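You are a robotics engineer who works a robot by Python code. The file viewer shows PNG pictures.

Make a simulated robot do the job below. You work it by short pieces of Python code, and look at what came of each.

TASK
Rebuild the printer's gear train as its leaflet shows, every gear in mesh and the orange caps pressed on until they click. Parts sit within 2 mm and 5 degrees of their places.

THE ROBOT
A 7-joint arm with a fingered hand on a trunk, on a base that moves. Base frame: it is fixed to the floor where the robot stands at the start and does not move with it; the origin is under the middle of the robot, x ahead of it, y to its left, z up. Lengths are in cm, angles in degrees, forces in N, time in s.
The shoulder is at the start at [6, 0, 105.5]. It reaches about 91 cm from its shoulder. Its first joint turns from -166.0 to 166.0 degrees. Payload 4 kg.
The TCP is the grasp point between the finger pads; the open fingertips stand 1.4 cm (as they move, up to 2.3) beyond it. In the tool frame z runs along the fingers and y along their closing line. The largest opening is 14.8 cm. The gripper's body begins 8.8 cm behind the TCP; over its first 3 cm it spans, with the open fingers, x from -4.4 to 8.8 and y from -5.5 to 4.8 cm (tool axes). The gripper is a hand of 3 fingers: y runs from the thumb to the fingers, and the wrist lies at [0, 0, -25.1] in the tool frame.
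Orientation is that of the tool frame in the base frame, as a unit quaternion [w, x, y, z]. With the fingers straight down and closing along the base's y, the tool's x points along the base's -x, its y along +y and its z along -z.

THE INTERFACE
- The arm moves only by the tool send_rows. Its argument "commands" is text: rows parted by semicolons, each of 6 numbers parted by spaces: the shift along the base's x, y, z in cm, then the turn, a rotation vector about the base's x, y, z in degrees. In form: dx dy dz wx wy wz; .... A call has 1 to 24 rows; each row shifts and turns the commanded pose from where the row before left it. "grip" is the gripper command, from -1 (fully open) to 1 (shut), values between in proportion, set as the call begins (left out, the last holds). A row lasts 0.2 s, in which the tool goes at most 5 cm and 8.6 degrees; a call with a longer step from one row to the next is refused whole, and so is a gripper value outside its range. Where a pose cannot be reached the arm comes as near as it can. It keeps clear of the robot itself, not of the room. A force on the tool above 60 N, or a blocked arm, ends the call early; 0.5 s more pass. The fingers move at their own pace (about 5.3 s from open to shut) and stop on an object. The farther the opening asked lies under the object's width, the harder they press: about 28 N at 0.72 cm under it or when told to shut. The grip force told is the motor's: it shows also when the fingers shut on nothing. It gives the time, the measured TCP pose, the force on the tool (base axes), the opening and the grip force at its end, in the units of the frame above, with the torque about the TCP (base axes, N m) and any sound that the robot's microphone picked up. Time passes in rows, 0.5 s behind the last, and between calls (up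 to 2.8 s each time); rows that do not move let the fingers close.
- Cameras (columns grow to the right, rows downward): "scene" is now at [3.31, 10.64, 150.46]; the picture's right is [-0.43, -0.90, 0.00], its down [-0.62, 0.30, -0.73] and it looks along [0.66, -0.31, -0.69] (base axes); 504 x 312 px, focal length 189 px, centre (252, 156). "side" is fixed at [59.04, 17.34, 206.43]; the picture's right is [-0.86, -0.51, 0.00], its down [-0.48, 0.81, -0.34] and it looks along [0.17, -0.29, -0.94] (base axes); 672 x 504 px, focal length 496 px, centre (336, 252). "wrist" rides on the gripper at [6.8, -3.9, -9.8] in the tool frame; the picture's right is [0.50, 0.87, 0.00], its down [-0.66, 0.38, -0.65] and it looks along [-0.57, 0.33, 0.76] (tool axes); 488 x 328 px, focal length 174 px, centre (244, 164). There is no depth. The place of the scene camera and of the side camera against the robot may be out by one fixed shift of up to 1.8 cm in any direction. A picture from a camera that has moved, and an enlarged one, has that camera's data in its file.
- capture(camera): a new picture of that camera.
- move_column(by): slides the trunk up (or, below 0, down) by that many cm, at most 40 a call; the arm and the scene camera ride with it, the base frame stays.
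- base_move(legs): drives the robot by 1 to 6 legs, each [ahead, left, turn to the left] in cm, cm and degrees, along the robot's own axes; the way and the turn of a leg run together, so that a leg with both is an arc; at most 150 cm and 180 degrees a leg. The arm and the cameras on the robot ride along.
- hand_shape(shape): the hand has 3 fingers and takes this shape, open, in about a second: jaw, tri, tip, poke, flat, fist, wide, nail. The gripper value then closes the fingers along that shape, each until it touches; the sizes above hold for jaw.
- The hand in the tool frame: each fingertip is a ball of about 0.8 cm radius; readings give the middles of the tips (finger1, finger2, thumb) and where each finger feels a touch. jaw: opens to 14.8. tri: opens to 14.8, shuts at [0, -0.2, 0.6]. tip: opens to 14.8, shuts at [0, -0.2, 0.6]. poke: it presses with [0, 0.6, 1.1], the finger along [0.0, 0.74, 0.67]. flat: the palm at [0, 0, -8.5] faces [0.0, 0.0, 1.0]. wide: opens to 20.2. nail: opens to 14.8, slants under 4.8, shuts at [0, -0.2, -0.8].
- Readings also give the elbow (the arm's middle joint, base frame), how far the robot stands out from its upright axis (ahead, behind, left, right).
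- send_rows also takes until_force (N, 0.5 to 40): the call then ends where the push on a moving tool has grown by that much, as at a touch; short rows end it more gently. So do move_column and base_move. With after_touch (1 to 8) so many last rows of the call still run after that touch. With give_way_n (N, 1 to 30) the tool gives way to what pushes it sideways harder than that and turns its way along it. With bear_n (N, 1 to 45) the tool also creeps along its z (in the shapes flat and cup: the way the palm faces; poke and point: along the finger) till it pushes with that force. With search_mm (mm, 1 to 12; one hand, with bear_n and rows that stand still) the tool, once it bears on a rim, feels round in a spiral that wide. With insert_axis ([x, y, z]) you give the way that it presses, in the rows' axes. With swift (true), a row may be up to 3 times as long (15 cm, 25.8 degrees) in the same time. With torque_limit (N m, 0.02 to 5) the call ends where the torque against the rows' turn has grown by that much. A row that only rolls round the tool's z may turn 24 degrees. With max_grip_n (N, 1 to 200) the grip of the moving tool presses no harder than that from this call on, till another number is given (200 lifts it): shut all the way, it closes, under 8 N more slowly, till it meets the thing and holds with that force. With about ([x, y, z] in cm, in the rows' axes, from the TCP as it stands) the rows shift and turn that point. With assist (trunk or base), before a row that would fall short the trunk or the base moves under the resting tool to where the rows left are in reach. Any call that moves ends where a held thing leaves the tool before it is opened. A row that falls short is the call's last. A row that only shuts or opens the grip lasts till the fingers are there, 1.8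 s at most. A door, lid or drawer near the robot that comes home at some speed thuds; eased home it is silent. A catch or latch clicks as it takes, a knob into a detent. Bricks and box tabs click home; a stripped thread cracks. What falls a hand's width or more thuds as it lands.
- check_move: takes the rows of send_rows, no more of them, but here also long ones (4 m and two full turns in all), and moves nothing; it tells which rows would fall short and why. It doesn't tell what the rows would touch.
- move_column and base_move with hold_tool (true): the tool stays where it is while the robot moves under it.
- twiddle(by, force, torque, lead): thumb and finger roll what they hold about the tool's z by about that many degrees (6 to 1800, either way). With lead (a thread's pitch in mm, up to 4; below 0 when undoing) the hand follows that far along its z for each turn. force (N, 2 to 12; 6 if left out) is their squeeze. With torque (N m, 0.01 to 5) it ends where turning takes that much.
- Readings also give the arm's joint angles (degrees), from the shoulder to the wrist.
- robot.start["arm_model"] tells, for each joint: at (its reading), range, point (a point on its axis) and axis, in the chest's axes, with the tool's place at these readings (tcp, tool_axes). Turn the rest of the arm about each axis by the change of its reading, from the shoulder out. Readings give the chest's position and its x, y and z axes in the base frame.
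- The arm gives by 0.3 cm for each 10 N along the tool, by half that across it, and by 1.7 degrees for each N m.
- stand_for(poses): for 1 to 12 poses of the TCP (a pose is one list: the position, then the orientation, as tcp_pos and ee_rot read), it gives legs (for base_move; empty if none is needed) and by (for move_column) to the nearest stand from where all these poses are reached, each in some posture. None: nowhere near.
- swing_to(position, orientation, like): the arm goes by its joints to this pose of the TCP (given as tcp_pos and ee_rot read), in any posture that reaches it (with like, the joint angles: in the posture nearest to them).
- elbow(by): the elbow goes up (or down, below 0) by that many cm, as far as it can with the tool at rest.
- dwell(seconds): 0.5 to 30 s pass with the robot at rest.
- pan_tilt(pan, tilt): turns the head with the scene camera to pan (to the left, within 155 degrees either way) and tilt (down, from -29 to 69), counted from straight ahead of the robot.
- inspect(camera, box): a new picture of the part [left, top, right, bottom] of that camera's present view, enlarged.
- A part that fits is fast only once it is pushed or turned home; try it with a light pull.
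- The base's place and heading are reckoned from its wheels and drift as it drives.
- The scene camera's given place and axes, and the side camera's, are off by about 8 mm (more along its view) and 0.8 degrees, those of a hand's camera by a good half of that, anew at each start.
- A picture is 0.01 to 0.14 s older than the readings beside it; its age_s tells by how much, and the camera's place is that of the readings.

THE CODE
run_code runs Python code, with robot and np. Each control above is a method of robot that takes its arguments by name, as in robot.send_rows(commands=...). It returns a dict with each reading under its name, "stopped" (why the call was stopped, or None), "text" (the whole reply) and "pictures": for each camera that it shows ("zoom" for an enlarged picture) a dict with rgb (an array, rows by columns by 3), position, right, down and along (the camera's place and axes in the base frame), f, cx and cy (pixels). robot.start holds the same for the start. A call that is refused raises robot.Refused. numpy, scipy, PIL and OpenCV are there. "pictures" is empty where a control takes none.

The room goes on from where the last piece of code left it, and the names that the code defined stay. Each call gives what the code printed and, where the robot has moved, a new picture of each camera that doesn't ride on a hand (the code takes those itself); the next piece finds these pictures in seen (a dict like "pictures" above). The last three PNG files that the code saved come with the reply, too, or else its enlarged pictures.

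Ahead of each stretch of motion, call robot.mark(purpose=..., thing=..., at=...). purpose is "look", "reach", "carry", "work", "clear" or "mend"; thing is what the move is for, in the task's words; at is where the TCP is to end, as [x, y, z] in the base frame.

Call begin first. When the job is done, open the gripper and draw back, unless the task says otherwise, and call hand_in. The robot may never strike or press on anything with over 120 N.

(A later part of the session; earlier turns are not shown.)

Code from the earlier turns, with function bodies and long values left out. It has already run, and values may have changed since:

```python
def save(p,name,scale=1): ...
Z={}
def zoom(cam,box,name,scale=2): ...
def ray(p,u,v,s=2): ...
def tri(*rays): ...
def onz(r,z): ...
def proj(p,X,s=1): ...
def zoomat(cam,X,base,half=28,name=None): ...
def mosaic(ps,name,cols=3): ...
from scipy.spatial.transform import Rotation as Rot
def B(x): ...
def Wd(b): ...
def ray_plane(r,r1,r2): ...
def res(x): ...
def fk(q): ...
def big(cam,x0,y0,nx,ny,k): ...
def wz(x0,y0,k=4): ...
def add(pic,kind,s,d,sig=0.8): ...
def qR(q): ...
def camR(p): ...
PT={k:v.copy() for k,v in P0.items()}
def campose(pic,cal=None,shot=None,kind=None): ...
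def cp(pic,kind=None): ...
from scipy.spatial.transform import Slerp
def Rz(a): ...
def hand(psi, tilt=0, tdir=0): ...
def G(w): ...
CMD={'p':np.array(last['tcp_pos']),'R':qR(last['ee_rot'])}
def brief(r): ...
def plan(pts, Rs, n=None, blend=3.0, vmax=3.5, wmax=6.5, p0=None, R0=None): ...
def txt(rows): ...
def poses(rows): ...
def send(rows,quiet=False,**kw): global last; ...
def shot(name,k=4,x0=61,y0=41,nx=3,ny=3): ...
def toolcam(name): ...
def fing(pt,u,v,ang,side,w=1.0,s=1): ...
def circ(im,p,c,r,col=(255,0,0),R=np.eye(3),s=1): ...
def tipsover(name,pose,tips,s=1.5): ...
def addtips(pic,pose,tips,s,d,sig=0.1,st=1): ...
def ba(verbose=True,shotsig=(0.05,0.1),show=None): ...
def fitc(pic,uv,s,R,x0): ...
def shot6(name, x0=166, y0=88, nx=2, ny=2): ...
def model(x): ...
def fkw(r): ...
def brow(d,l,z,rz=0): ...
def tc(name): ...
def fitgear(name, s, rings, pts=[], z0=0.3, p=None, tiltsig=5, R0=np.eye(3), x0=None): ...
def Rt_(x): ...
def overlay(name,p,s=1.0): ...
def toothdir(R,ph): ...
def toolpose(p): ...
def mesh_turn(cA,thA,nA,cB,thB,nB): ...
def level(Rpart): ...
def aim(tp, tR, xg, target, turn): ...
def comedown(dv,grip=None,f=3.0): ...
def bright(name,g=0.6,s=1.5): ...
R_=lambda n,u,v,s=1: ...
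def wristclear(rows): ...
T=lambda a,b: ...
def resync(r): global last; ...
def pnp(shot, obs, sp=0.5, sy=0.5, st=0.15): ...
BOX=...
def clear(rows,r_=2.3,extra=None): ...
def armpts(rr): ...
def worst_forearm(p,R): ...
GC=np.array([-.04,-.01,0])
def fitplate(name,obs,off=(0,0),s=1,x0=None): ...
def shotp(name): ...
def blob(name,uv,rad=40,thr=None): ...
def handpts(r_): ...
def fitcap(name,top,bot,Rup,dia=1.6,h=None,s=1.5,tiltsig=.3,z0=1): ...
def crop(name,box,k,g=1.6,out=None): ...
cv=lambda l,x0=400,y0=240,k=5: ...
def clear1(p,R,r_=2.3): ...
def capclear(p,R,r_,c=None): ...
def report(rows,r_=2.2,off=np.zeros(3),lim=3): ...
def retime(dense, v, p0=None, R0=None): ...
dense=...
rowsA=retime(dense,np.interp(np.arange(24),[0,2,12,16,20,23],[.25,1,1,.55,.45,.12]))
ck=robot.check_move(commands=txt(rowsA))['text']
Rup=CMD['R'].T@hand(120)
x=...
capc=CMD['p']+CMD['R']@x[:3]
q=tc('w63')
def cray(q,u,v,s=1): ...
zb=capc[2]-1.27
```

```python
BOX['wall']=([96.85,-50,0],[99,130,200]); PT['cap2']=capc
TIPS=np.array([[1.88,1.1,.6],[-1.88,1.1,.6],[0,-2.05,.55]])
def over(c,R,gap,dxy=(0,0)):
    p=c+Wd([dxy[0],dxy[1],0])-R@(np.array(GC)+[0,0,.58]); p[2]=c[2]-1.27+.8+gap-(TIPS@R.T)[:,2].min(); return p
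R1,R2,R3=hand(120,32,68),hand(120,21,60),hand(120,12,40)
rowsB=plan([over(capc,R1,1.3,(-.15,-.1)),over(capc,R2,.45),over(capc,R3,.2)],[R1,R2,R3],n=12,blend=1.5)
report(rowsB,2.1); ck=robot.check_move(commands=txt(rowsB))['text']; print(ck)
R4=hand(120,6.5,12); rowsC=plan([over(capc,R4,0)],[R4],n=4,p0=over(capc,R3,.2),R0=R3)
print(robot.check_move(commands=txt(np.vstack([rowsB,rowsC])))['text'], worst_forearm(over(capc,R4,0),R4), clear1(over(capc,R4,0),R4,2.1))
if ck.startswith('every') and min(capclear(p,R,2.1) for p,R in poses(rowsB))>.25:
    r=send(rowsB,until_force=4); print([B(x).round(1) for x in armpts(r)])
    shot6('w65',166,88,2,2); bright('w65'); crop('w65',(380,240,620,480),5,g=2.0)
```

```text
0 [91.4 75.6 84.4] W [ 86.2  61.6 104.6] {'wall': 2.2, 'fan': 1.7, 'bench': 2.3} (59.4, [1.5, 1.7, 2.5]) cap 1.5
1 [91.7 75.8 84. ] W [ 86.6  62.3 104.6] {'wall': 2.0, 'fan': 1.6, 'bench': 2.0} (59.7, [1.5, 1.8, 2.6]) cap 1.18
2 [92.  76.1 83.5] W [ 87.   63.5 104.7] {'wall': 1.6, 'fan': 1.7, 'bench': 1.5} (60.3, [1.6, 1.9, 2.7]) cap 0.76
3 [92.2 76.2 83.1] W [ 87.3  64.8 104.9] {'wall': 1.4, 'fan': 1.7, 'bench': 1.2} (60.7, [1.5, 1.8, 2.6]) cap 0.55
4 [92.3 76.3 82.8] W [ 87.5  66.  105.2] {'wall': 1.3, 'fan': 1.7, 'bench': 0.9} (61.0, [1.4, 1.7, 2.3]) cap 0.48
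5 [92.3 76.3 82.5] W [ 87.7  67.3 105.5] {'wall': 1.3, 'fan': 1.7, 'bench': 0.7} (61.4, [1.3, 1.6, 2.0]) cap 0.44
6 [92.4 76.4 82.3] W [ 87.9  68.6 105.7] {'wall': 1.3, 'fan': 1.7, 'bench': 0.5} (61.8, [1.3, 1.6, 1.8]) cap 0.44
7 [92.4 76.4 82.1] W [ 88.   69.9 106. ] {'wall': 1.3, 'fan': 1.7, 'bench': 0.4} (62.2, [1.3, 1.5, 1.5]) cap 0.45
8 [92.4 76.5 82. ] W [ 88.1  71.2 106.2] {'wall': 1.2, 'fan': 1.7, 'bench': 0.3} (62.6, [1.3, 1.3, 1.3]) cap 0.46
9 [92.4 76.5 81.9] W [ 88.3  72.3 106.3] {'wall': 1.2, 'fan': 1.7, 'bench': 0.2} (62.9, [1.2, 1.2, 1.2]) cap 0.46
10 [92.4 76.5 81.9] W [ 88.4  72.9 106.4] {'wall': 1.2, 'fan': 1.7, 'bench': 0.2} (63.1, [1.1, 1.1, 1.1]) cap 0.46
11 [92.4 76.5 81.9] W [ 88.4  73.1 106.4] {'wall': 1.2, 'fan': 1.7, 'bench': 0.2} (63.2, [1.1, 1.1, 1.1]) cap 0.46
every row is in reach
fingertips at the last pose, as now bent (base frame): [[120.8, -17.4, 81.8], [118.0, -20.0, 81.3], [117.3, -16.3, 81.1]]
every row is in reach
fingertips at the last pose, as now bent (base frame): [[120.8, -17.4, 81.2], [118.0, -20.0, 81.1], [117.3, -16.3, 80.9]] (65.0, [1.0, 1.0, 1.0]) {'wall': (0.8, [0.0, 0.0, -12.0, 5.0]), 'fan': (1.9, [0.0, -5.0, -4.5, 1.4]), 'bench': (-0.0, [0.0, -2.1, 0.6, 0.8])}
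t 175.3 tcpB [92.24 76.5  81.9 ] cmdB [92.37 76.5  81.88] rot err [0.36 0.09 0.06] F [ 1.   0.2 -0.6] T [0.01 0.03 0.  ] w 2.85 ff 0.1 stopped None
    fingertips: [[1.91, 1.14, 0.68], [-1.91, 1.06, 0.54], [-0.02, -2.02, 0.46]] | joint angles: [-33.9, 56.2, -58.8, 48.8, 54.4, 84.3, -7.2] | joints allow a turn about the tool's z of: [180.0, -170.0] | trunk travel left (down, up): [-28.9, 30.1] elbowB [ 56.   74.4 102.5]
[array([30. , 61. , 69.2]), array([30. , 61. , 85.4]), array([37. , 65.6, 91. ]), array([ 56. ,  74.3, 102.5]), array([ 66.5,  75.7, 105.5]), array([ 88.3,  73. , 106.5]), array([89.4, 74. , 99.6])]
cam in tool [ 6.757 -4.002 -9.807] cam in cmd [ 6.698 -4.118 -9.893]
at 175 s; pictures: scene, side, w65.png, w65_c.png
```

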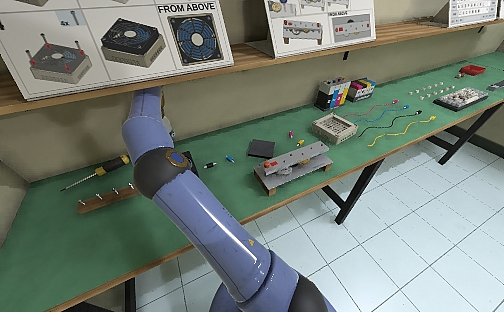

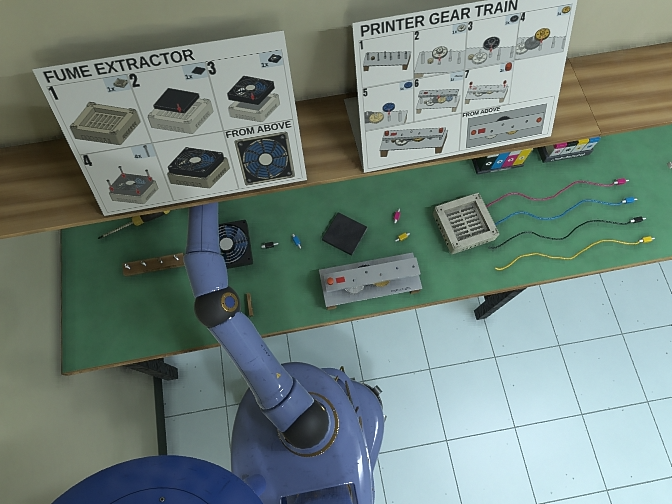

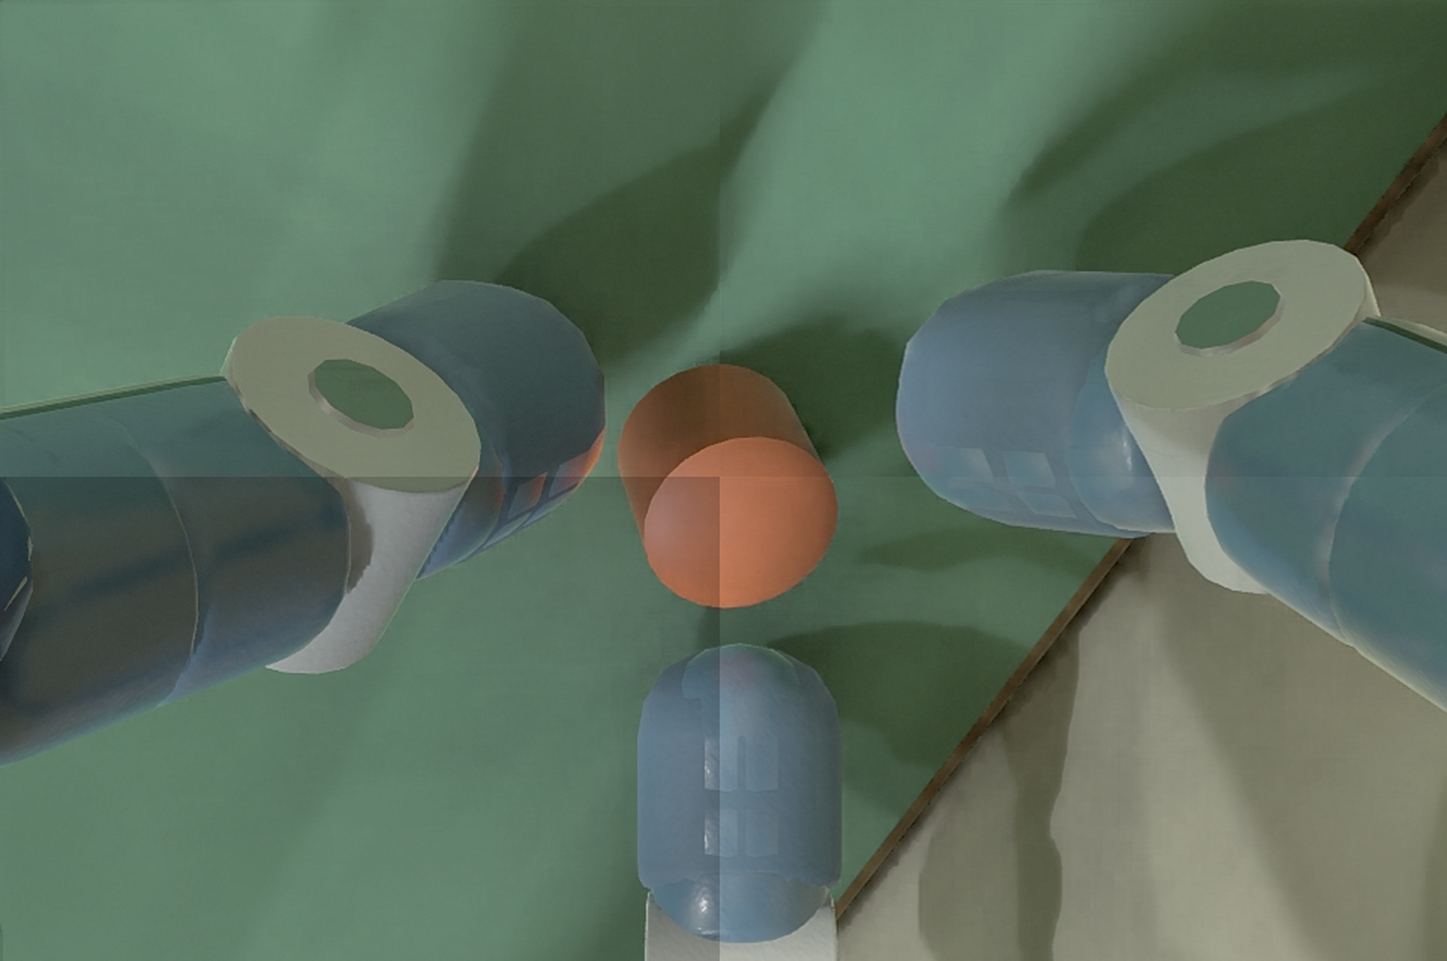

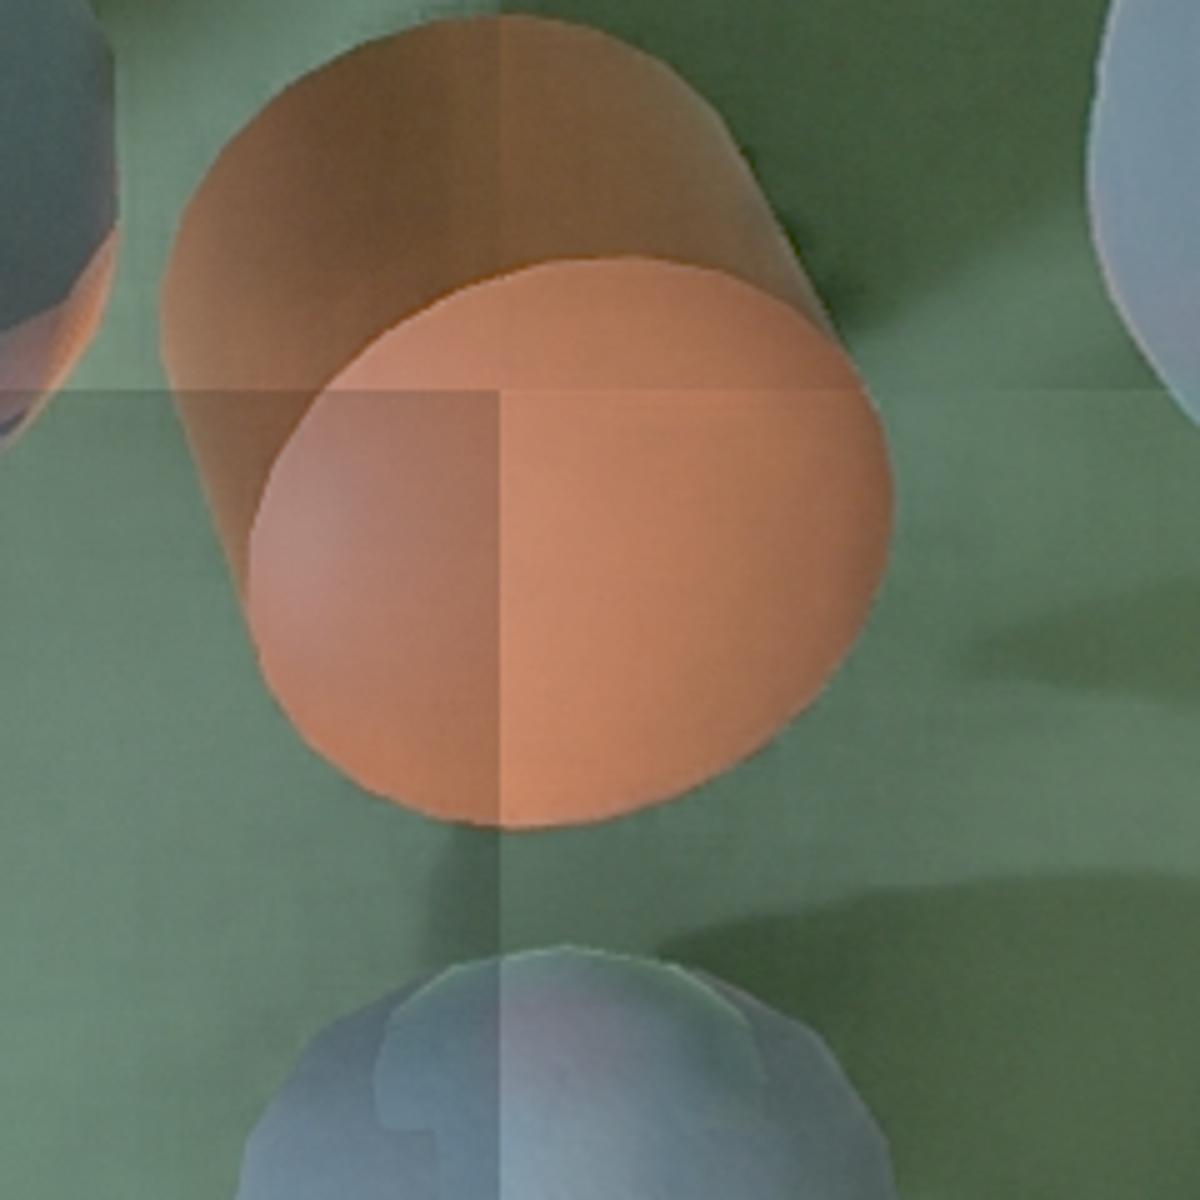

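```python
Rup=CMD['R'].T@hand(120)
x=fitcap('w65',cv([(325,390),(385,330),(460,287),(545,262),(630,255),(720,270),(800,310),(862,385),(888,450),(893,510),(875,600),(825,690),(750,758),(660,805),(570,827),(510,829),(440,818),(370,790),(305,740),(262,665),(249,560),(272,470)],380,240,5),cv([(161,300),(180,220),(225,148),(290,85),(360,43),(440,19),(510,14),(590,28),(660,62),(715,110)],380,240,5),Rup,h=1.27,z0=.6)
capc=CMD['p']+CMD['R']@x[:3]; print('cap in cmd frame',B(capc))
R4=hand(120,6.5,12); rowsC=np.vstack([plan([over(capc,R4,0.03)],[R4],n=4),[[0,0,-.07,0,0,0]]*5])
print(rowsC.round(2))
if np.linalg.norm(capc-PT['cap2'])<.35:
    r=send(rowsC,until_force=2); print([B(x).round(1) for x in armpts(r)])
    shot6('w66',166,88,2,2); bright('w66'); crop('w66',(380,240,620,480),5,g=2.0)
```

```text
cap top in tool [-0.043  0.043  0.564] tilt [-0.4 -0.4] h 1.268 rms 0.55 sd [0.01 0.01 0.02 0.19 0.18 0.  ]
cap in cmd frame [92.508 76.535 81.334]
[[ 0.01 -0.   -0.03 -0.26  0.83 -0.04]
 [ 0.04 -0.01 -0.08 -0.79  2.49 -0.12]
 [ 0.04 -0.01 -0.08 -0.79  2.49 -0.12]
 [ 0.01 -0.   -0.03 -0.26  0.83 -0.04]
 [ 0.    0.   -0.07  0.    0.    0.  ]
 [ 0.    0.   -0.07  0.    0.    0.  ]
 [ 0.    0.   -0.07  0.    0.    0.  ]
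 [ 0.    0.   -0.07  0.    0.    0.  ]
 [ 0.    0.   -0.07  0.    0.    0.  ]]
t 176.8 tcpB [92.2  76.63 81.82] cmdB [92.45 76.56 81.32] rot err [ 0.38  0.3  -0.  ] F [0.1 0.4 1.5] T [-0.03  0.03  0.02] w 2.75 ff 0.0 stopped stopped in row 5: the force on the tool changed by as much as was asked; the commanded pose now lies on the row's line, as far along as the tool got
    fingertips: [[1.91, 1.14, 0.68], [-1.91, 1.06, 0.54], [0.06, -2.08, 0.5]] | touch: [-, -, [-0.56, -2.27, 1.44]] | joint angles: [-30.7, 60.9, -59.5, 36.2, 51.2, 91.4, -0.7] | joints allow a turn about the tool's z of: [170.0, -180.0] | trunk travel left (down, up): [-28.9, 30.1] | stopped in row 5: the force on the tool changed by as much as was asked; the commanded pose now lies on the row's line, as far along as the tool got elbowB [ 57.9  73.4 100.2]
[array([30. , 61. , 69.2]), array([30. , 61. , 85.4]), array([37.6, 65.4, 90.3]), array([ 57.8,  73.4, 100.1]), array([ 67.8,  76.1, 103.8]), array([ 89.6,  75.7, 106.7]), array([90.4, 75.9, 99.7])]
cam in tool [ 6.736 -3.973 -9.664] cam in cmd [ 6.736 -3.973 -9.664]
at 177 s; pictures: scene, side, w66.png, w66_c.png
```

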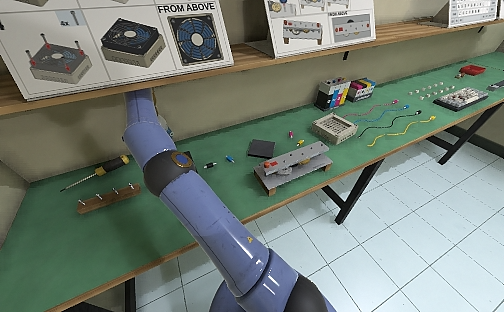

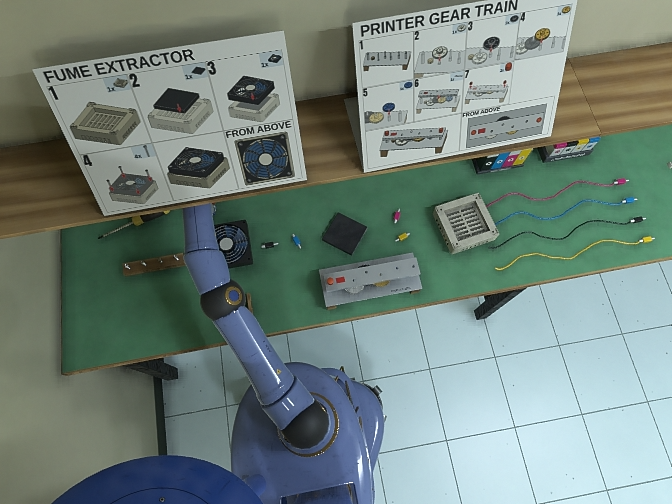

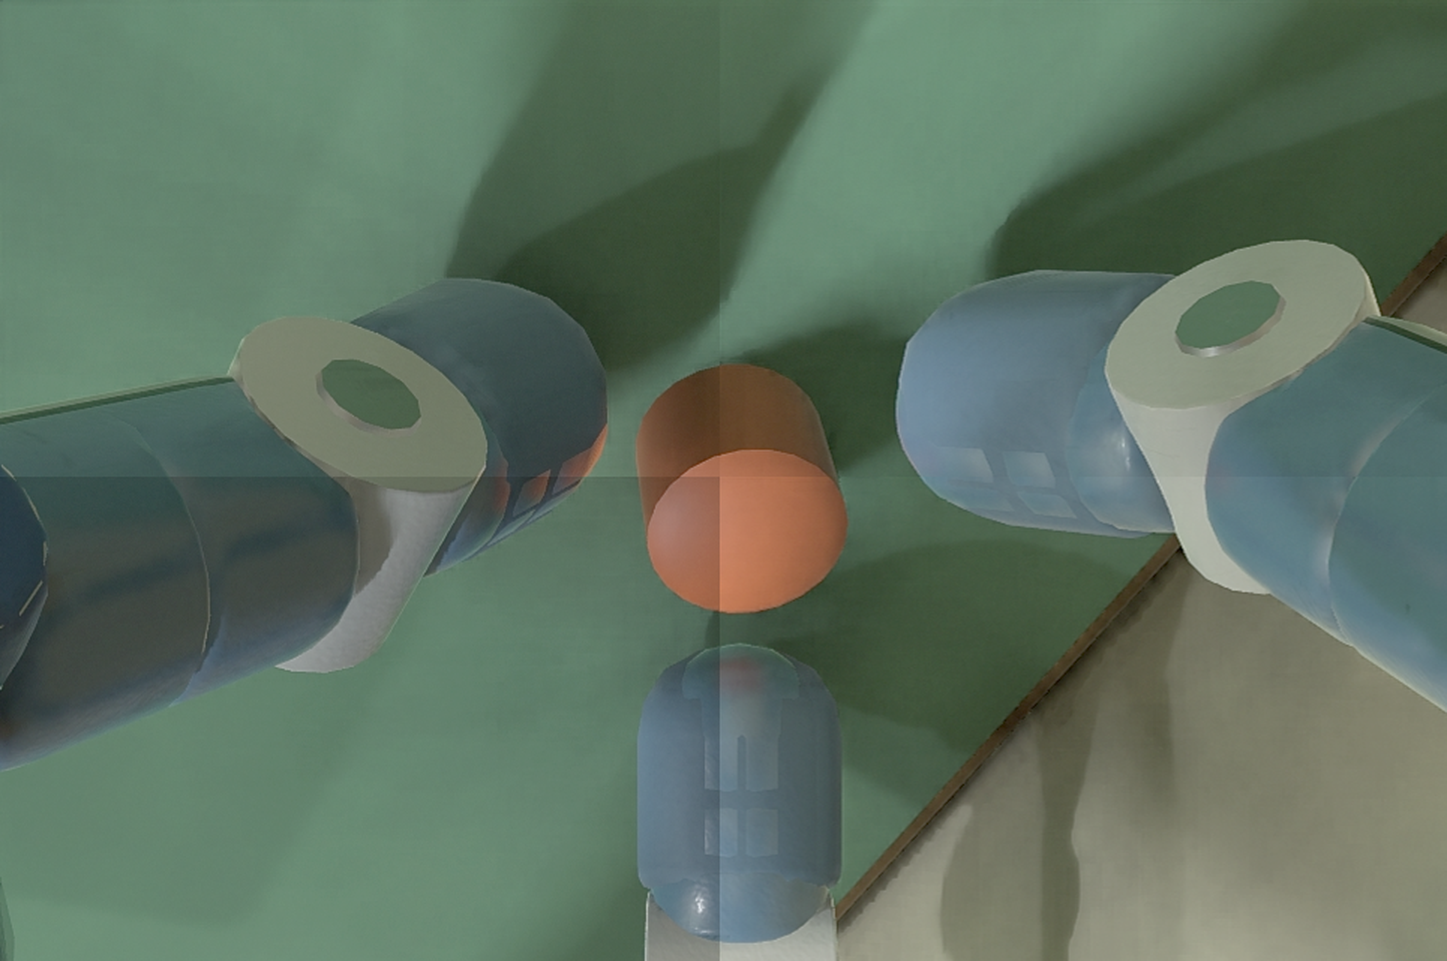

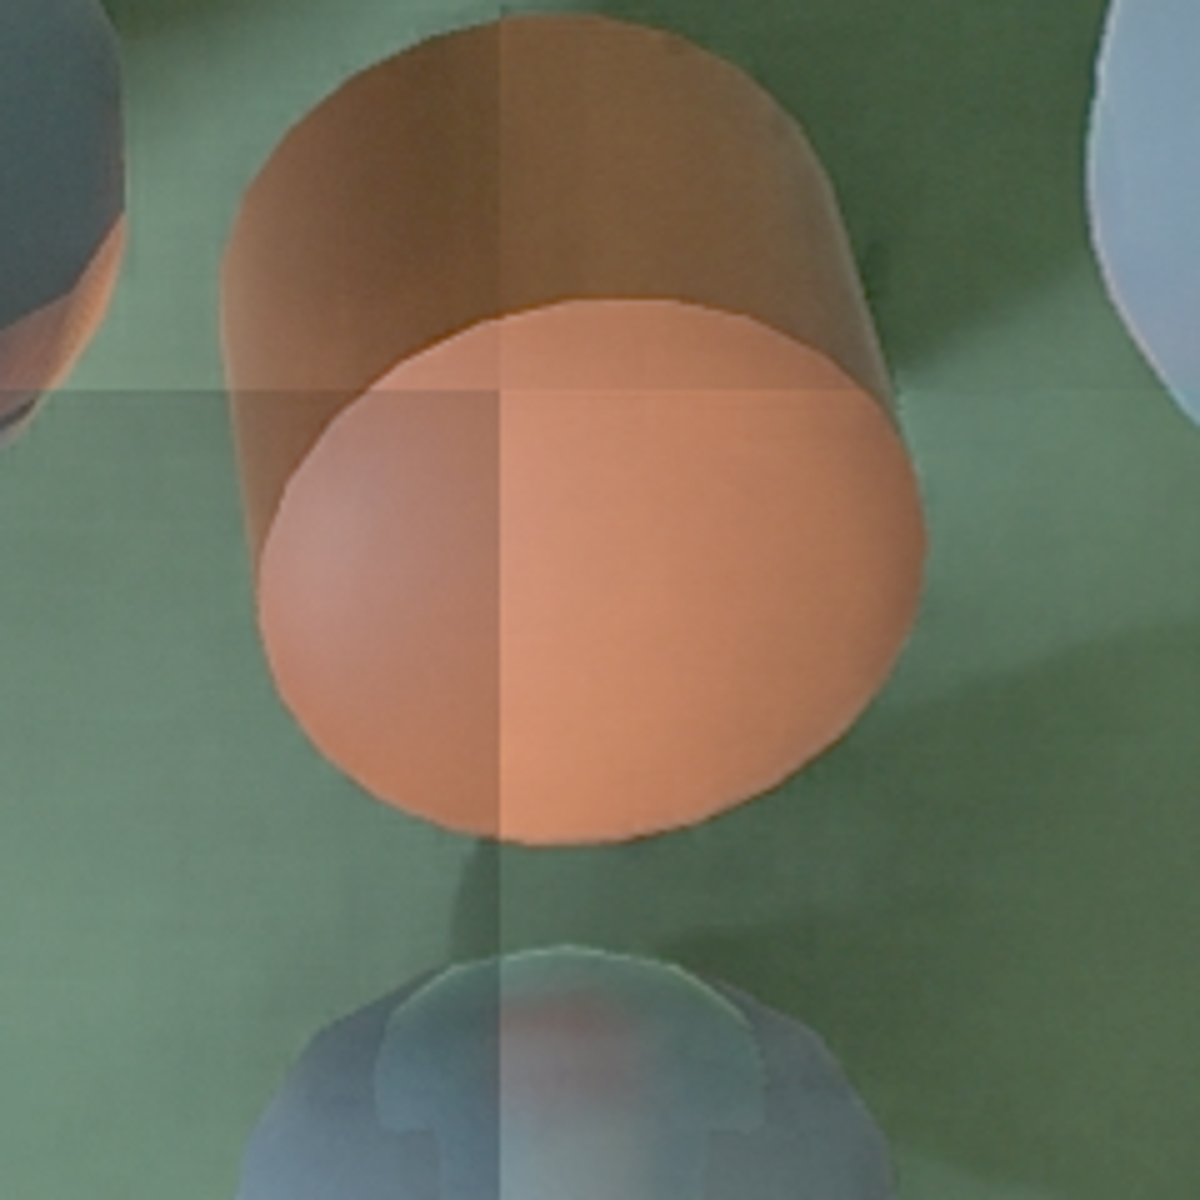

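```python
CMD['R']=R4.copy(); CMD['p']=Wd([92.42,76.56,81.68])
Rup=CMD['R'].T@hand(120)
x=fitcap('w66',cv([(365,390),(440,342),(500,318),(570,300),(640,296),(730,308),(810,345),(868,390),(905,450),(927,540),(912,625),(860,720),(780,787),(690,827),(620,842),(560,846),(500,840),(440,828),(375,795),(315,745),(270,665),(258,580),(283,490),(320,430)],380,240,5),cv([(221,280),(240,200),(285,132),(350,75),(430,37),(500,19),(560,15),(640,24),(700,45),(750,75),(800,125)],380,240,5),Rup,h=1.27,z0=.6)
print('tip centres below cap top',((TIPS*[.68,.68,1]-x[:3])@CMD['R'].T)[:,2])
dv=CMD['R']@(x[:3]-np.array(GC)-[0,0,.58]); dv[2]=0; print(B(dv))
dv=dv*.6
r=send([[dv[0]/2,dv[1]/2,-.03,0,0,0]]*2+[[0,0,-.04,0,0,0]]+[[0]*6]*5,grip=1,max_grip_n=7)
shot6('w67',166,88,2,2); bright('w67'); crop('w67',(380,240,620,480),5,g=2.0)
```

```text
cap top in tool [0.018 0.06  0.374] tilt [-0.5 -0.5] h 1.266 rms 0.64 sd [0.01 0.01 0.02 0.18 0.17 0.  ]
tip centres below cap top [-0.118 -0.179 -0.336]
[0.047 0.053 0.   ]
t 179.6 tcpB [92.35 76.66 81.58] cmdB [92.45 76.59 81.58] rot err [ 0.38  0.3  -0.  ] F [ 0.8 -0.5  0.7] T [-0.01 -0.03  0.01] w 1.26 ff 7.9 stopped None
    mean force: [-0.09, 0.02, 0.09] | fingertips: [[1.18, 0.65, 0.6], [-1.35, 0.75, 0.48], [-0.05, -1.25, 0.44]] | touch: [[0.59, 0.34, 0.49], [-0.8, 0.4, 0.58], [-0.06, -0.78, 0.56]] | joint angles: [-30.8, 60.9, -59.4, 36.4, 51.2, 91.2, -0.8] | joints allow a turn about the tool's z of: [170.0, -180.0] | trunk travel left (down, up): [-28.9, 30.1] elbowB [ 57.8  73.4 100.1]
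cam in tool [ 6.722 -4.017 -9.77 ] cam in cmd [ 6.726 -4.059 -9.844]
at 180 s; pictures: scene, side, w67.png, w67_c.png
```

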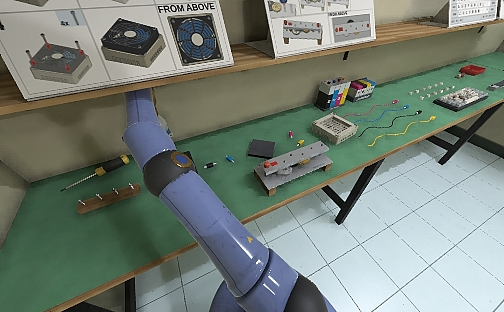

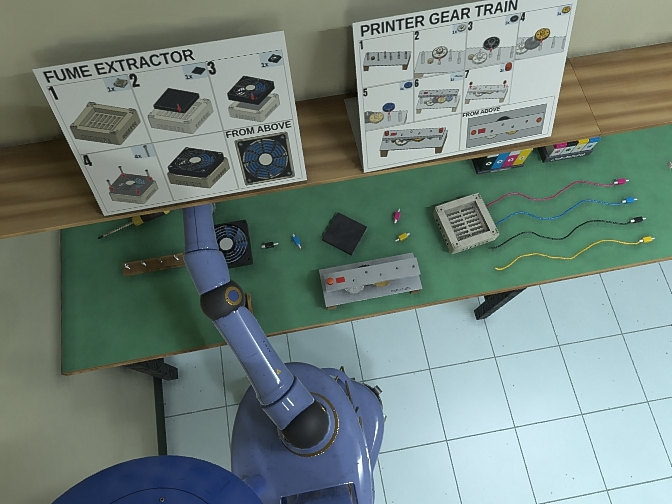

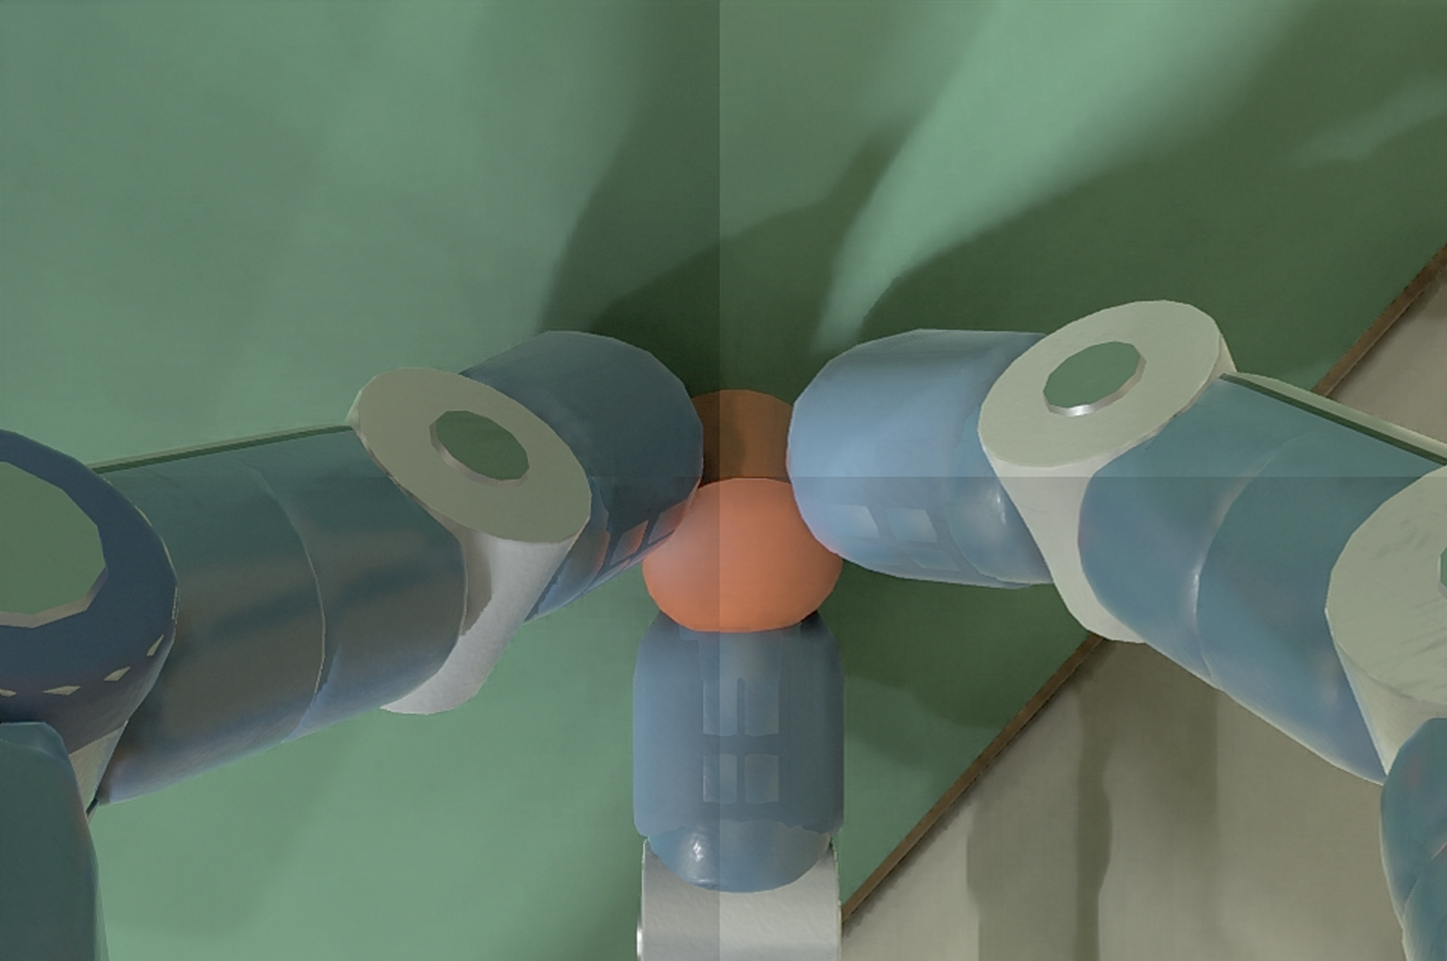

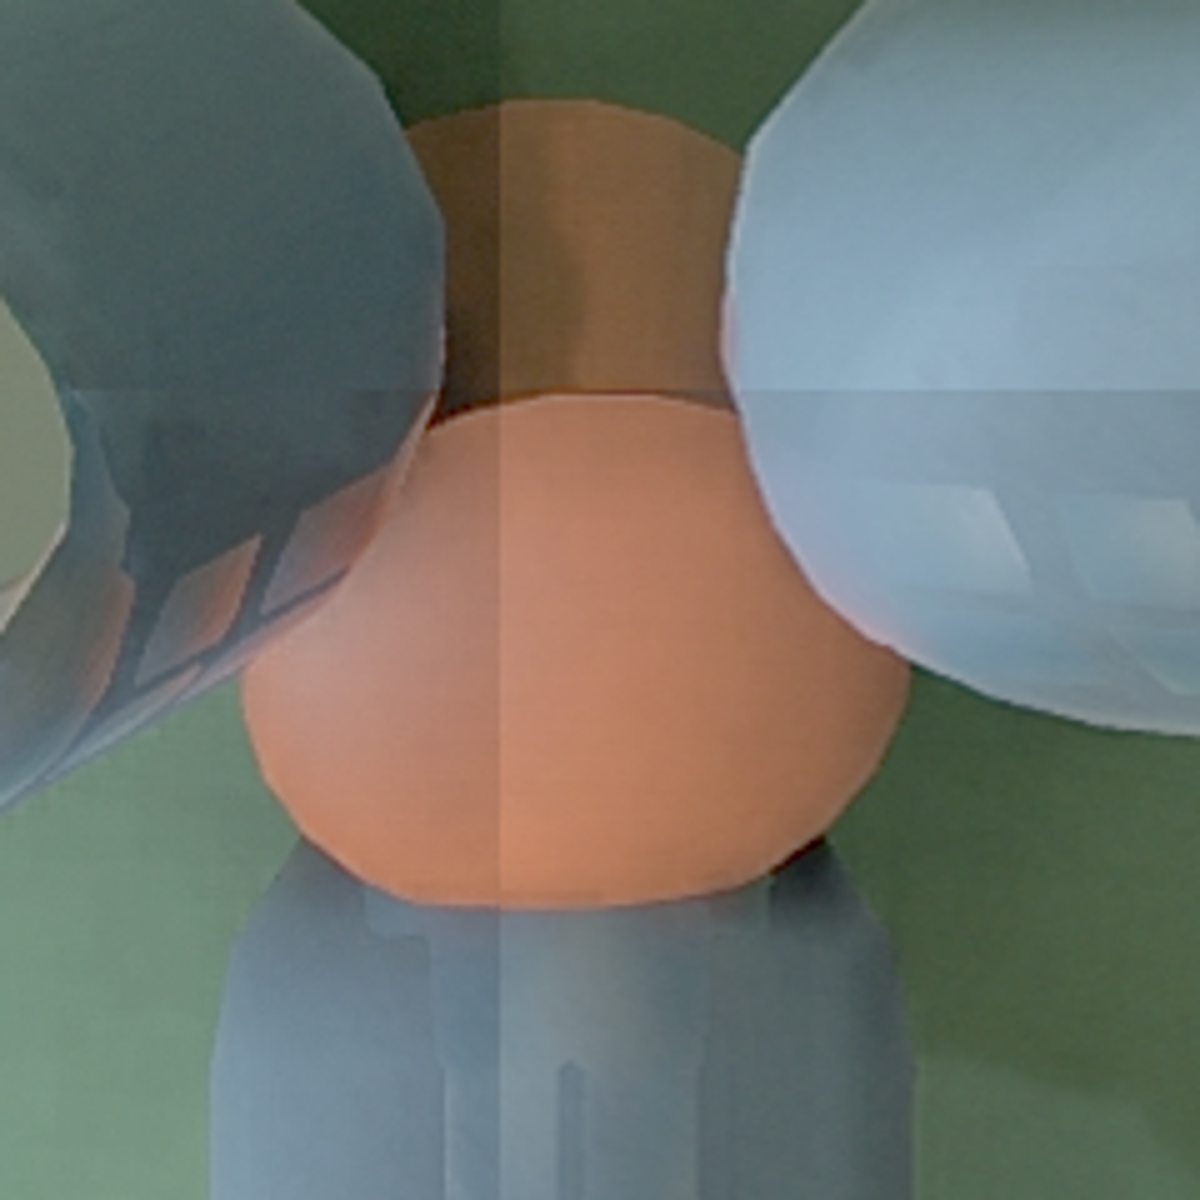

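```python
robot.mark(purpose='carry',thing='orange cap',at=list(PT['p5']+np.array([0,0,.6])))
p0=CMD['p'].copy()
dense=plan([p0+Wd([-.03,-.06,.22]),p0+Wd([-.1,-.2,.62]),p0+Wd([-.25,-.4,1.2])],[hand(120,10,35),hand(120,15,50),hand(120,22,61)],n=100,blend=1)
rows=retime(dense,[.3,.6,.9,1.2,1.3,1.3,1,.5])
report(rows,1.45)
r=send(rows); print([B(x).round(1) for x in armpts(r)])
shot6('w68',166,88,2,2); bright('w68'); crop('w68',(380,240,620,480),5,g=2.0)
```

```text
0 [92.4 76.6 81.6] W [ 89.5  75.7 106.5] {'wall': 0.8, 'fan': 2.6, 'bench': 0.1} (64.8, [1.0, 1.0, 1.0]) cap -0.21
1 [92.4 76.6 81.7] W [ 89.3  75.  106.5] {'wall': 0.9, 'fan': 2.6, 'bench': 0.1} (64.5, [1.0, 1.0, 1.0]) cap -0.21
2 [92.4 76.5 81.8] W [ 88.9  74.  106.5] {'wall': 1.1, 'fan': 2.5, 'bench': 0.2} (63.9, [1.0, 1.0, 1.0]) cap -0.21
3 [92.4 76.5 82. ] W [ 88.5  72.7 106.5] {'wall': 1.3, 'fan': 2.4, 'bench': 0.4} (63.3, [1.0, 1.0, 1.0]) cap -0.18
4 [92.3 76.4 82.2] W [ 88.1  71.2 106.4] {'wall': 1.5, 'fan': 2.4, 'bench': 0.6} (62.7, [1.1, 1.1, 1.1]) cap -0.14
5 [92.3 76.3 82.5] W [ 87.9  69.7 106.3] {'wall': 1.7, 'fan': 2.4, 'bench': 0.9} (62.2, [1.0, 1.2, 1.2]) cap -0.0
6 [92.2 76.2 82.7] W [ 87.7  68.5 106.1] {'wall': 1.7, 'fan': 2.3, 'bench': 1.1} (61.8, [1.0, 1.2, 1.4]) cap 0.1
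7 [92.2 76.2 82.8] W [ 87.6  68.  106.1] {'wall': 1.8, 'fan': 2.3, 'bench': 1.1} (61.6, [1.0, 1.2, 1.4]) cap 0.15
t 181.7 tcpB [92.3  76.06 82.89] cmdB [92.2  76.19 82.78] rot err [ 0.46  0.19 -0.05] F [0.  0.  0.1] T [0.02 0.01 0.02] w 1.25 ff 7.0 stopped None
    fingertips: [[1.18, 0.65, 0.6], [-1.35, 0.75, 0.48], [0.02, -1.27, 0.56]] | touch: [[0.55, 0.4, 0.47], [-0.82, 0.37, 0.54], [-0.04, -0.72, 0.61]] | joint angles: [-30.4, 51.3, -52.9, 56.2, 60.2, 81.5, -13.7] | joints allow a turn about the tool's z of: [190.0, -170.0] | trunk travel left (down, up): [-28.9, 30.1] elbowB [ 55.5  72.2 104.8]
[array([30. , 61. , 69.2]), array([30. , 61. , 85.4]), array([36.8, 64.9, 91.7]), array([ 55.5,  72.2, 104.7]), array([ 66.2,  72.3, 107.1]), array([ 87.7,  67.7, 106.1]), array([88.9, 70.1, 99.7])]
cam in tool [ 6.921 -4.065 -9.71 ] cam in cmd [ 6.769 -3.894 -9.9  ]
at 182 s; pictures: scene, side, w68.png, w68_c.png
```

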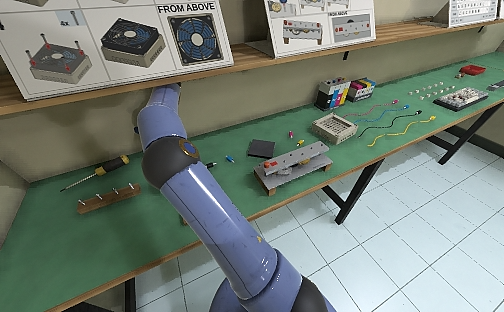

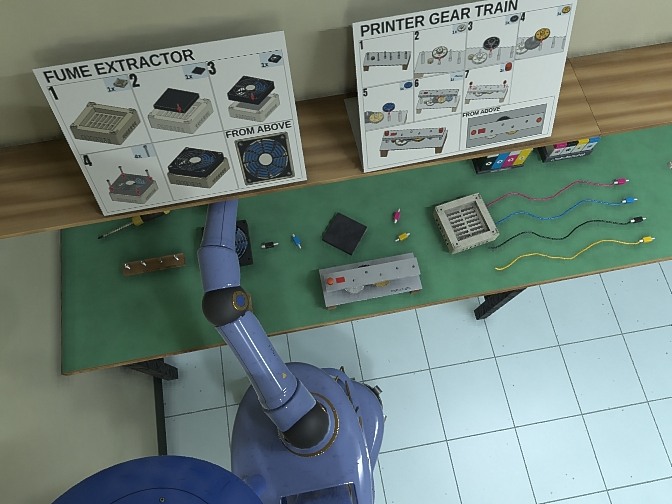

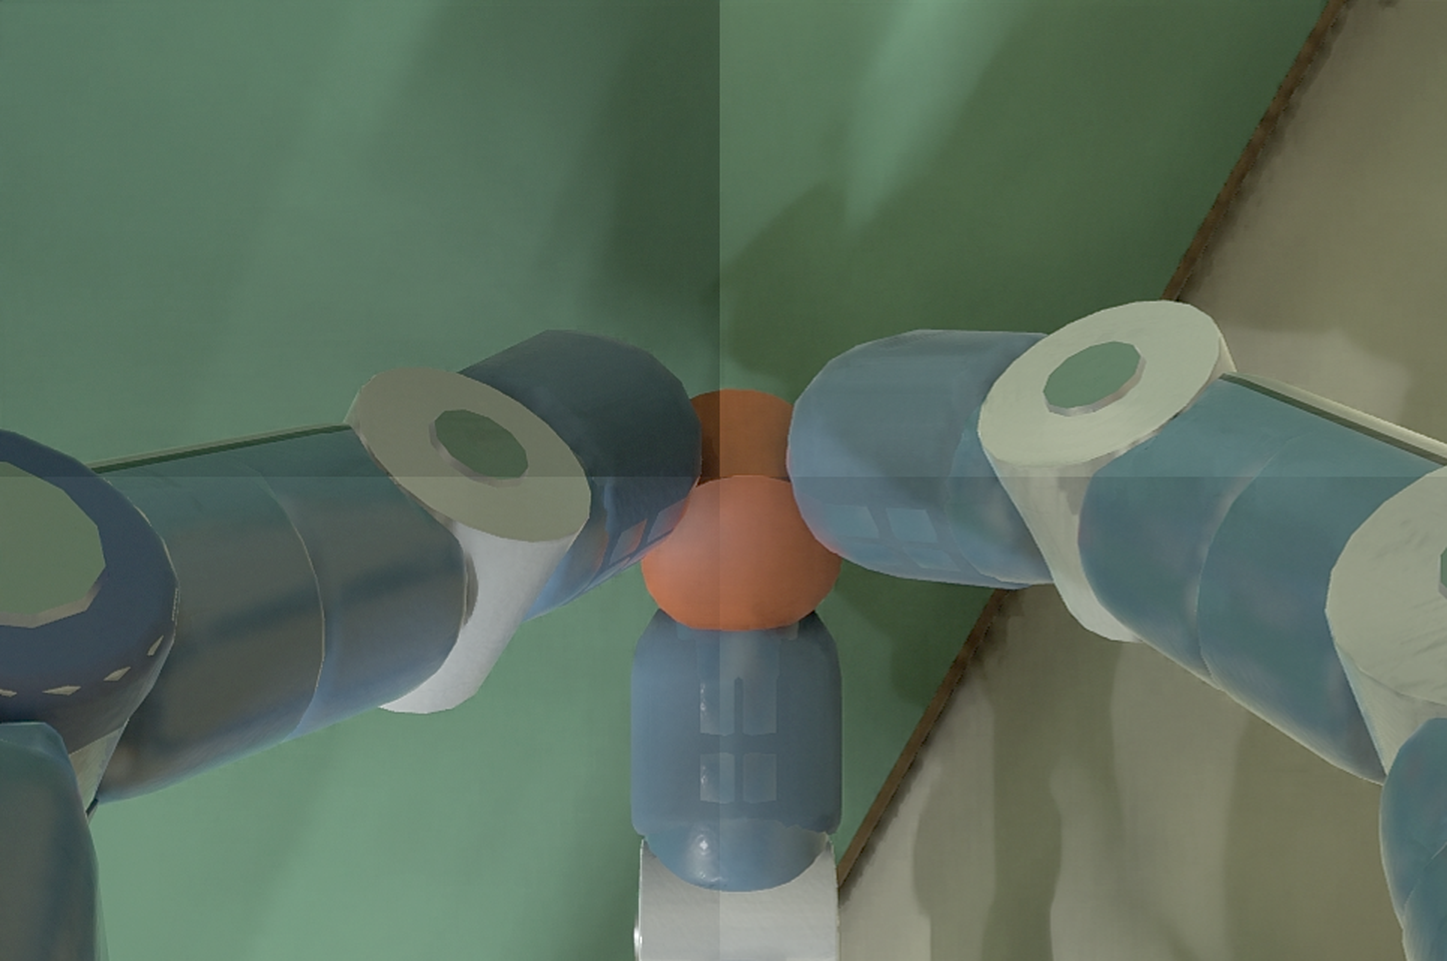

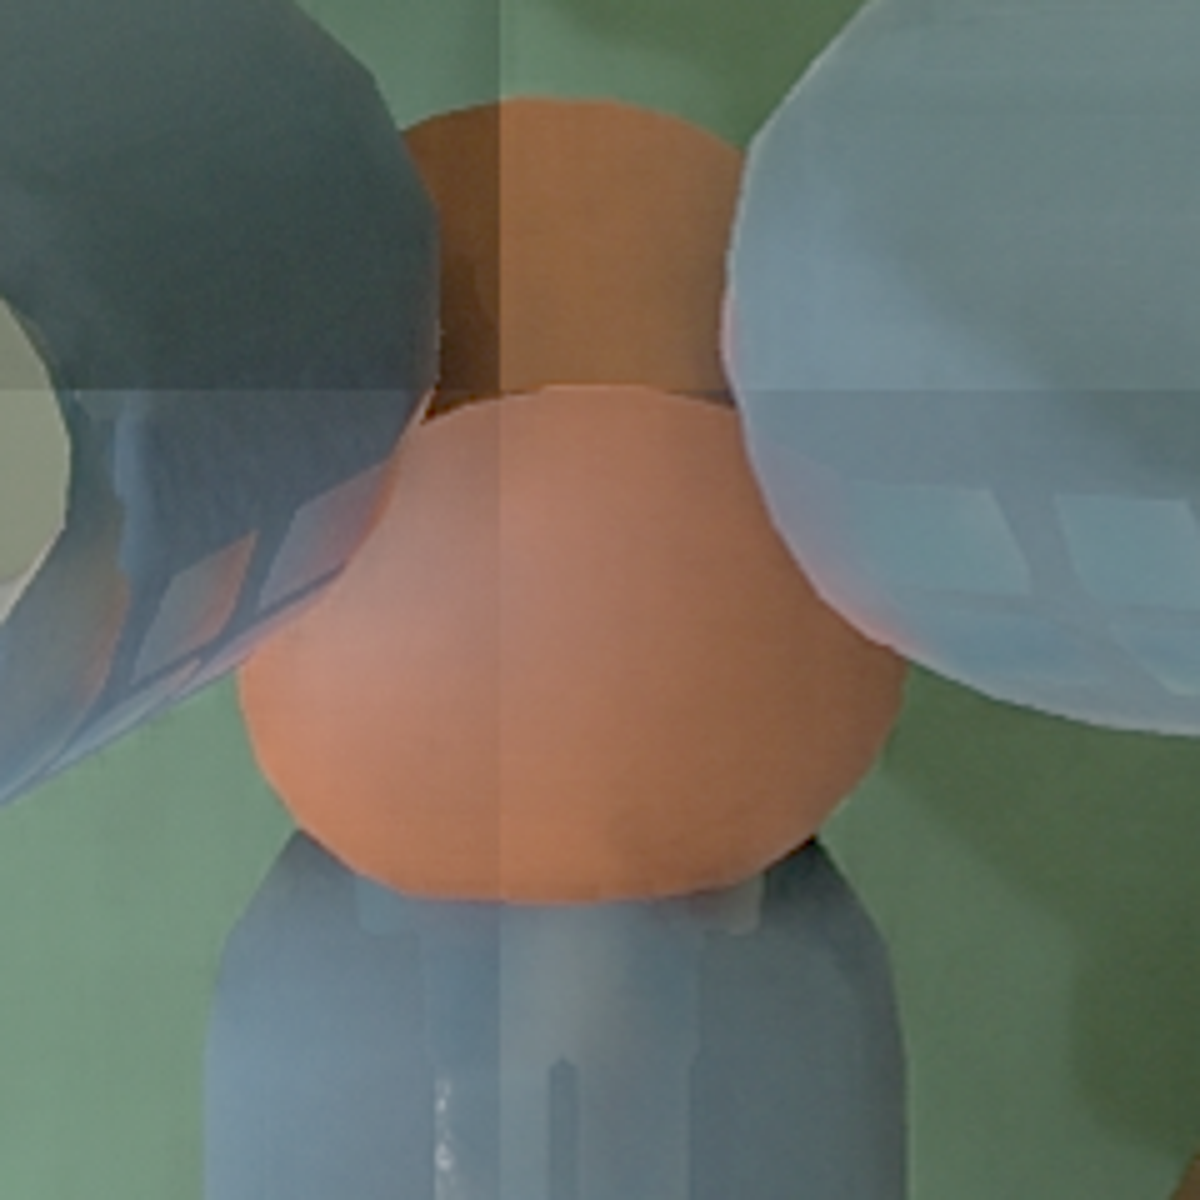

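```python
x=fitcap('w68',cv([(425,422),(500,396),(560,386),(620,385),(690,394),(735,404),(905,670),(880,750),(850,798),(815,835),(760,870),(370,878),(330,853),(300,828),(262,770),(240,690)],380,240,5),cv([(402,130),(450,110),(500,100),(550,96),(610,101),(680,118),(745,152)],380,240,5),np.eye(3),h=1.27,tiltsig=5,z0=.5)
Rend=hand(120)@Rot.from_rotvec(np.radians([x[3],x[4],0])*-.6).as_matrix()
pend=PT['p5']+Wd([.15,.3,3.5])-Rend@np.array([x[0],x[1],0])
dense=plan([Wd([91.4,74.5,84.2]),Wd([90.7,66.5,85.6]),Wd([84,56,87]),Wd([70,37,92.5]),Wd([63,30,93]),pend],[hand(120,35,69),hand(120,43,58),hand(120,43,30),hand(120,21,-8),None,Rend],n=200,blend=4)
rows=retime(dense,np.interp(np.arange(24),[0,2,6,10,19,23],[.25,.7,.7,1,1,.2]))
print(np.linalg.norm(rows[:,:3],axis=1).round(1),np.linalg.norm(rows[:,3:],axis=1).max())
report(rows,1.45); print(robot.check_move(commands=txt(rows))['text'])
```

```text
cap top in tool [-0.153  0.108  0.278] tilt [ 3.4 -1. ] h 1.27 rms 0.55 sd [0.01 0.01 0.02 0.47 0.32 0.  ]
[0.3 0.5 0.8 1.5 2.4 2.4 2.4 2.6 2.9 3.1 3.4 3.4 3.4 3.4 3.4 3.4 3.4 3.4
 3.4 3.4 2.7 2.  1.4 0.7] 5.059320556206898
0 [92.1 76.  82.9] W [ 87.5  67.1 106. ] {'wall': 1.9, 'fan': 2.3, 'bench': 1.3} (61.3, [0.9, 1.2, 1.5]) cap 0.34
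1 [91.9 75.6 83.3] W [ 87.1  65.6 105.8] {'wall': 2.0, 'fan': 2.2, 'bench': 1.6} (60.8, [0.9, 1.2, 1.7]) cap 0.73
2 [91.7 75.  83.7] W [ 86.6  63.2 105.3] {'wall': 2.3, 'fan': 2.1, 'bench': 2.0} (60.1, [1.0, 1.3, 2.1]) cap 1.41
3 [91.4 73.6 84.3] W [ 85.7  60.4 104.8] {'wall': 2.7, 'fan': 2.0, 'bench': 2.5} (59.0, [1.2, 1.5, 2.2]) cap 2.63
4 [91.1 71.3 84.8] W [ 84.3  57.4 104.5] {'fan': 1.9} (57.7, [1.3, 1.6, 2.3]) cap 4.23
5 [90.9 68.9 85.2] W [ 82.9  54.8 104.3] {'fan': 1.8} (56.6, [1.5, 1.7, 2.4]) cap 6.26
6 [90.4 66.7 85.5] W [ 81.3  52.6 104.2] {'fan': 2.3} (55.3, [1.7, 1.9, 2.5]) cap 8.43
7 [89.3 64.3 85.9] W [ 78.9  51.  104.5] {} (53.5, [1.9, 2.0, 2.4]) cap 9
8 [87.8 61.9 86.2] W [ 76.1  49.9 104.9] {} (51.2, [2.2, 2.3, 2.4]) cap 9
9 [86.1 59.3 86.6] W [ 73.   48.8 105.2] {} (48.9, [3.0, 3.0, 3.0]) cap 9
10 [84.2 56.4 87. ] W [ 70.   47.6 105.7] {} (46.8, [4.5, 4.5, 4.5]) cap 9
11 [82.3 53.7 87.7] W [ 68.1  46.2 107. ] {} (46.2, [5.3, 5.3, 5.3]) cap 9
12 [80.4 51.1 88.4] W [ 66.8  44.9 108.6] {} (46.5, [5.9, 5.9, 5.9]) cap 9
13 [78.4 48.4 89.2] W [ 65.7  43.6 110.3] {} (46.9, [6.9, 6.9, 6.9]) cap 9
14 [76.5 45.8 90. ] W [ 64.5  42.3 111.8] {} (47.3, [8.0, 8.0, 8.0]) cap 9
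15 [74.5 43.1 90.7] W [ 63.4  41.  113.2] {} (47.9, [9.1, 9.1, 9.1]) cap 9
16 [72.5 40.4 91.5] W [ 62.4  39.8 114.5] {} (48.4, [10.1, 10.1, 10.1]) cap 9
17 [70.5 37.8 92.2] W [ 61.5  38.4 115.6] {} (49.1, [11.0, 11.0, 11.0]) cap 9
18 [68.3 35.3 92.6] W [ 60.9  36.2 116.6] {} (50.4, [11.6, 11.6, 11.6]) cap 9
19 [65.9 32.9 92.8] W [ 60.6  33.5 117.3] {} (52.1, [11.9, 11.9, 11.9]) cap 9
20 [64.  31.  92.8] W [ 60.4  31.2 117.7] {} (53.4, [12.1, 12.1, 12.1]) cap 9
21 [62.5 29.6 92.7] W [ 60.3  29.6 117.7] {} (54.3, [12.2, 12.2, 12.2]) cap 9
22 [61.6 28.7 92.4] W [ 60.2  28.5 117.5] {} (54.8, [12.3, 12.3, 12.3]) cap 9
23 [61.1 28.2 92.3] W [ 60.2  27.9 117.3] {'plate': 2.9} (55.0, [12.3, 12.3, 12.3]) cap 9
every row is in reach
fingertips at the last pose, as now bent (base frame): [[62.9, -26.5, 91.8], [61.2, -28.2, 91.9], [60.8, -25.8, 91.7]]
at 182 s; pictures: scene, side
```

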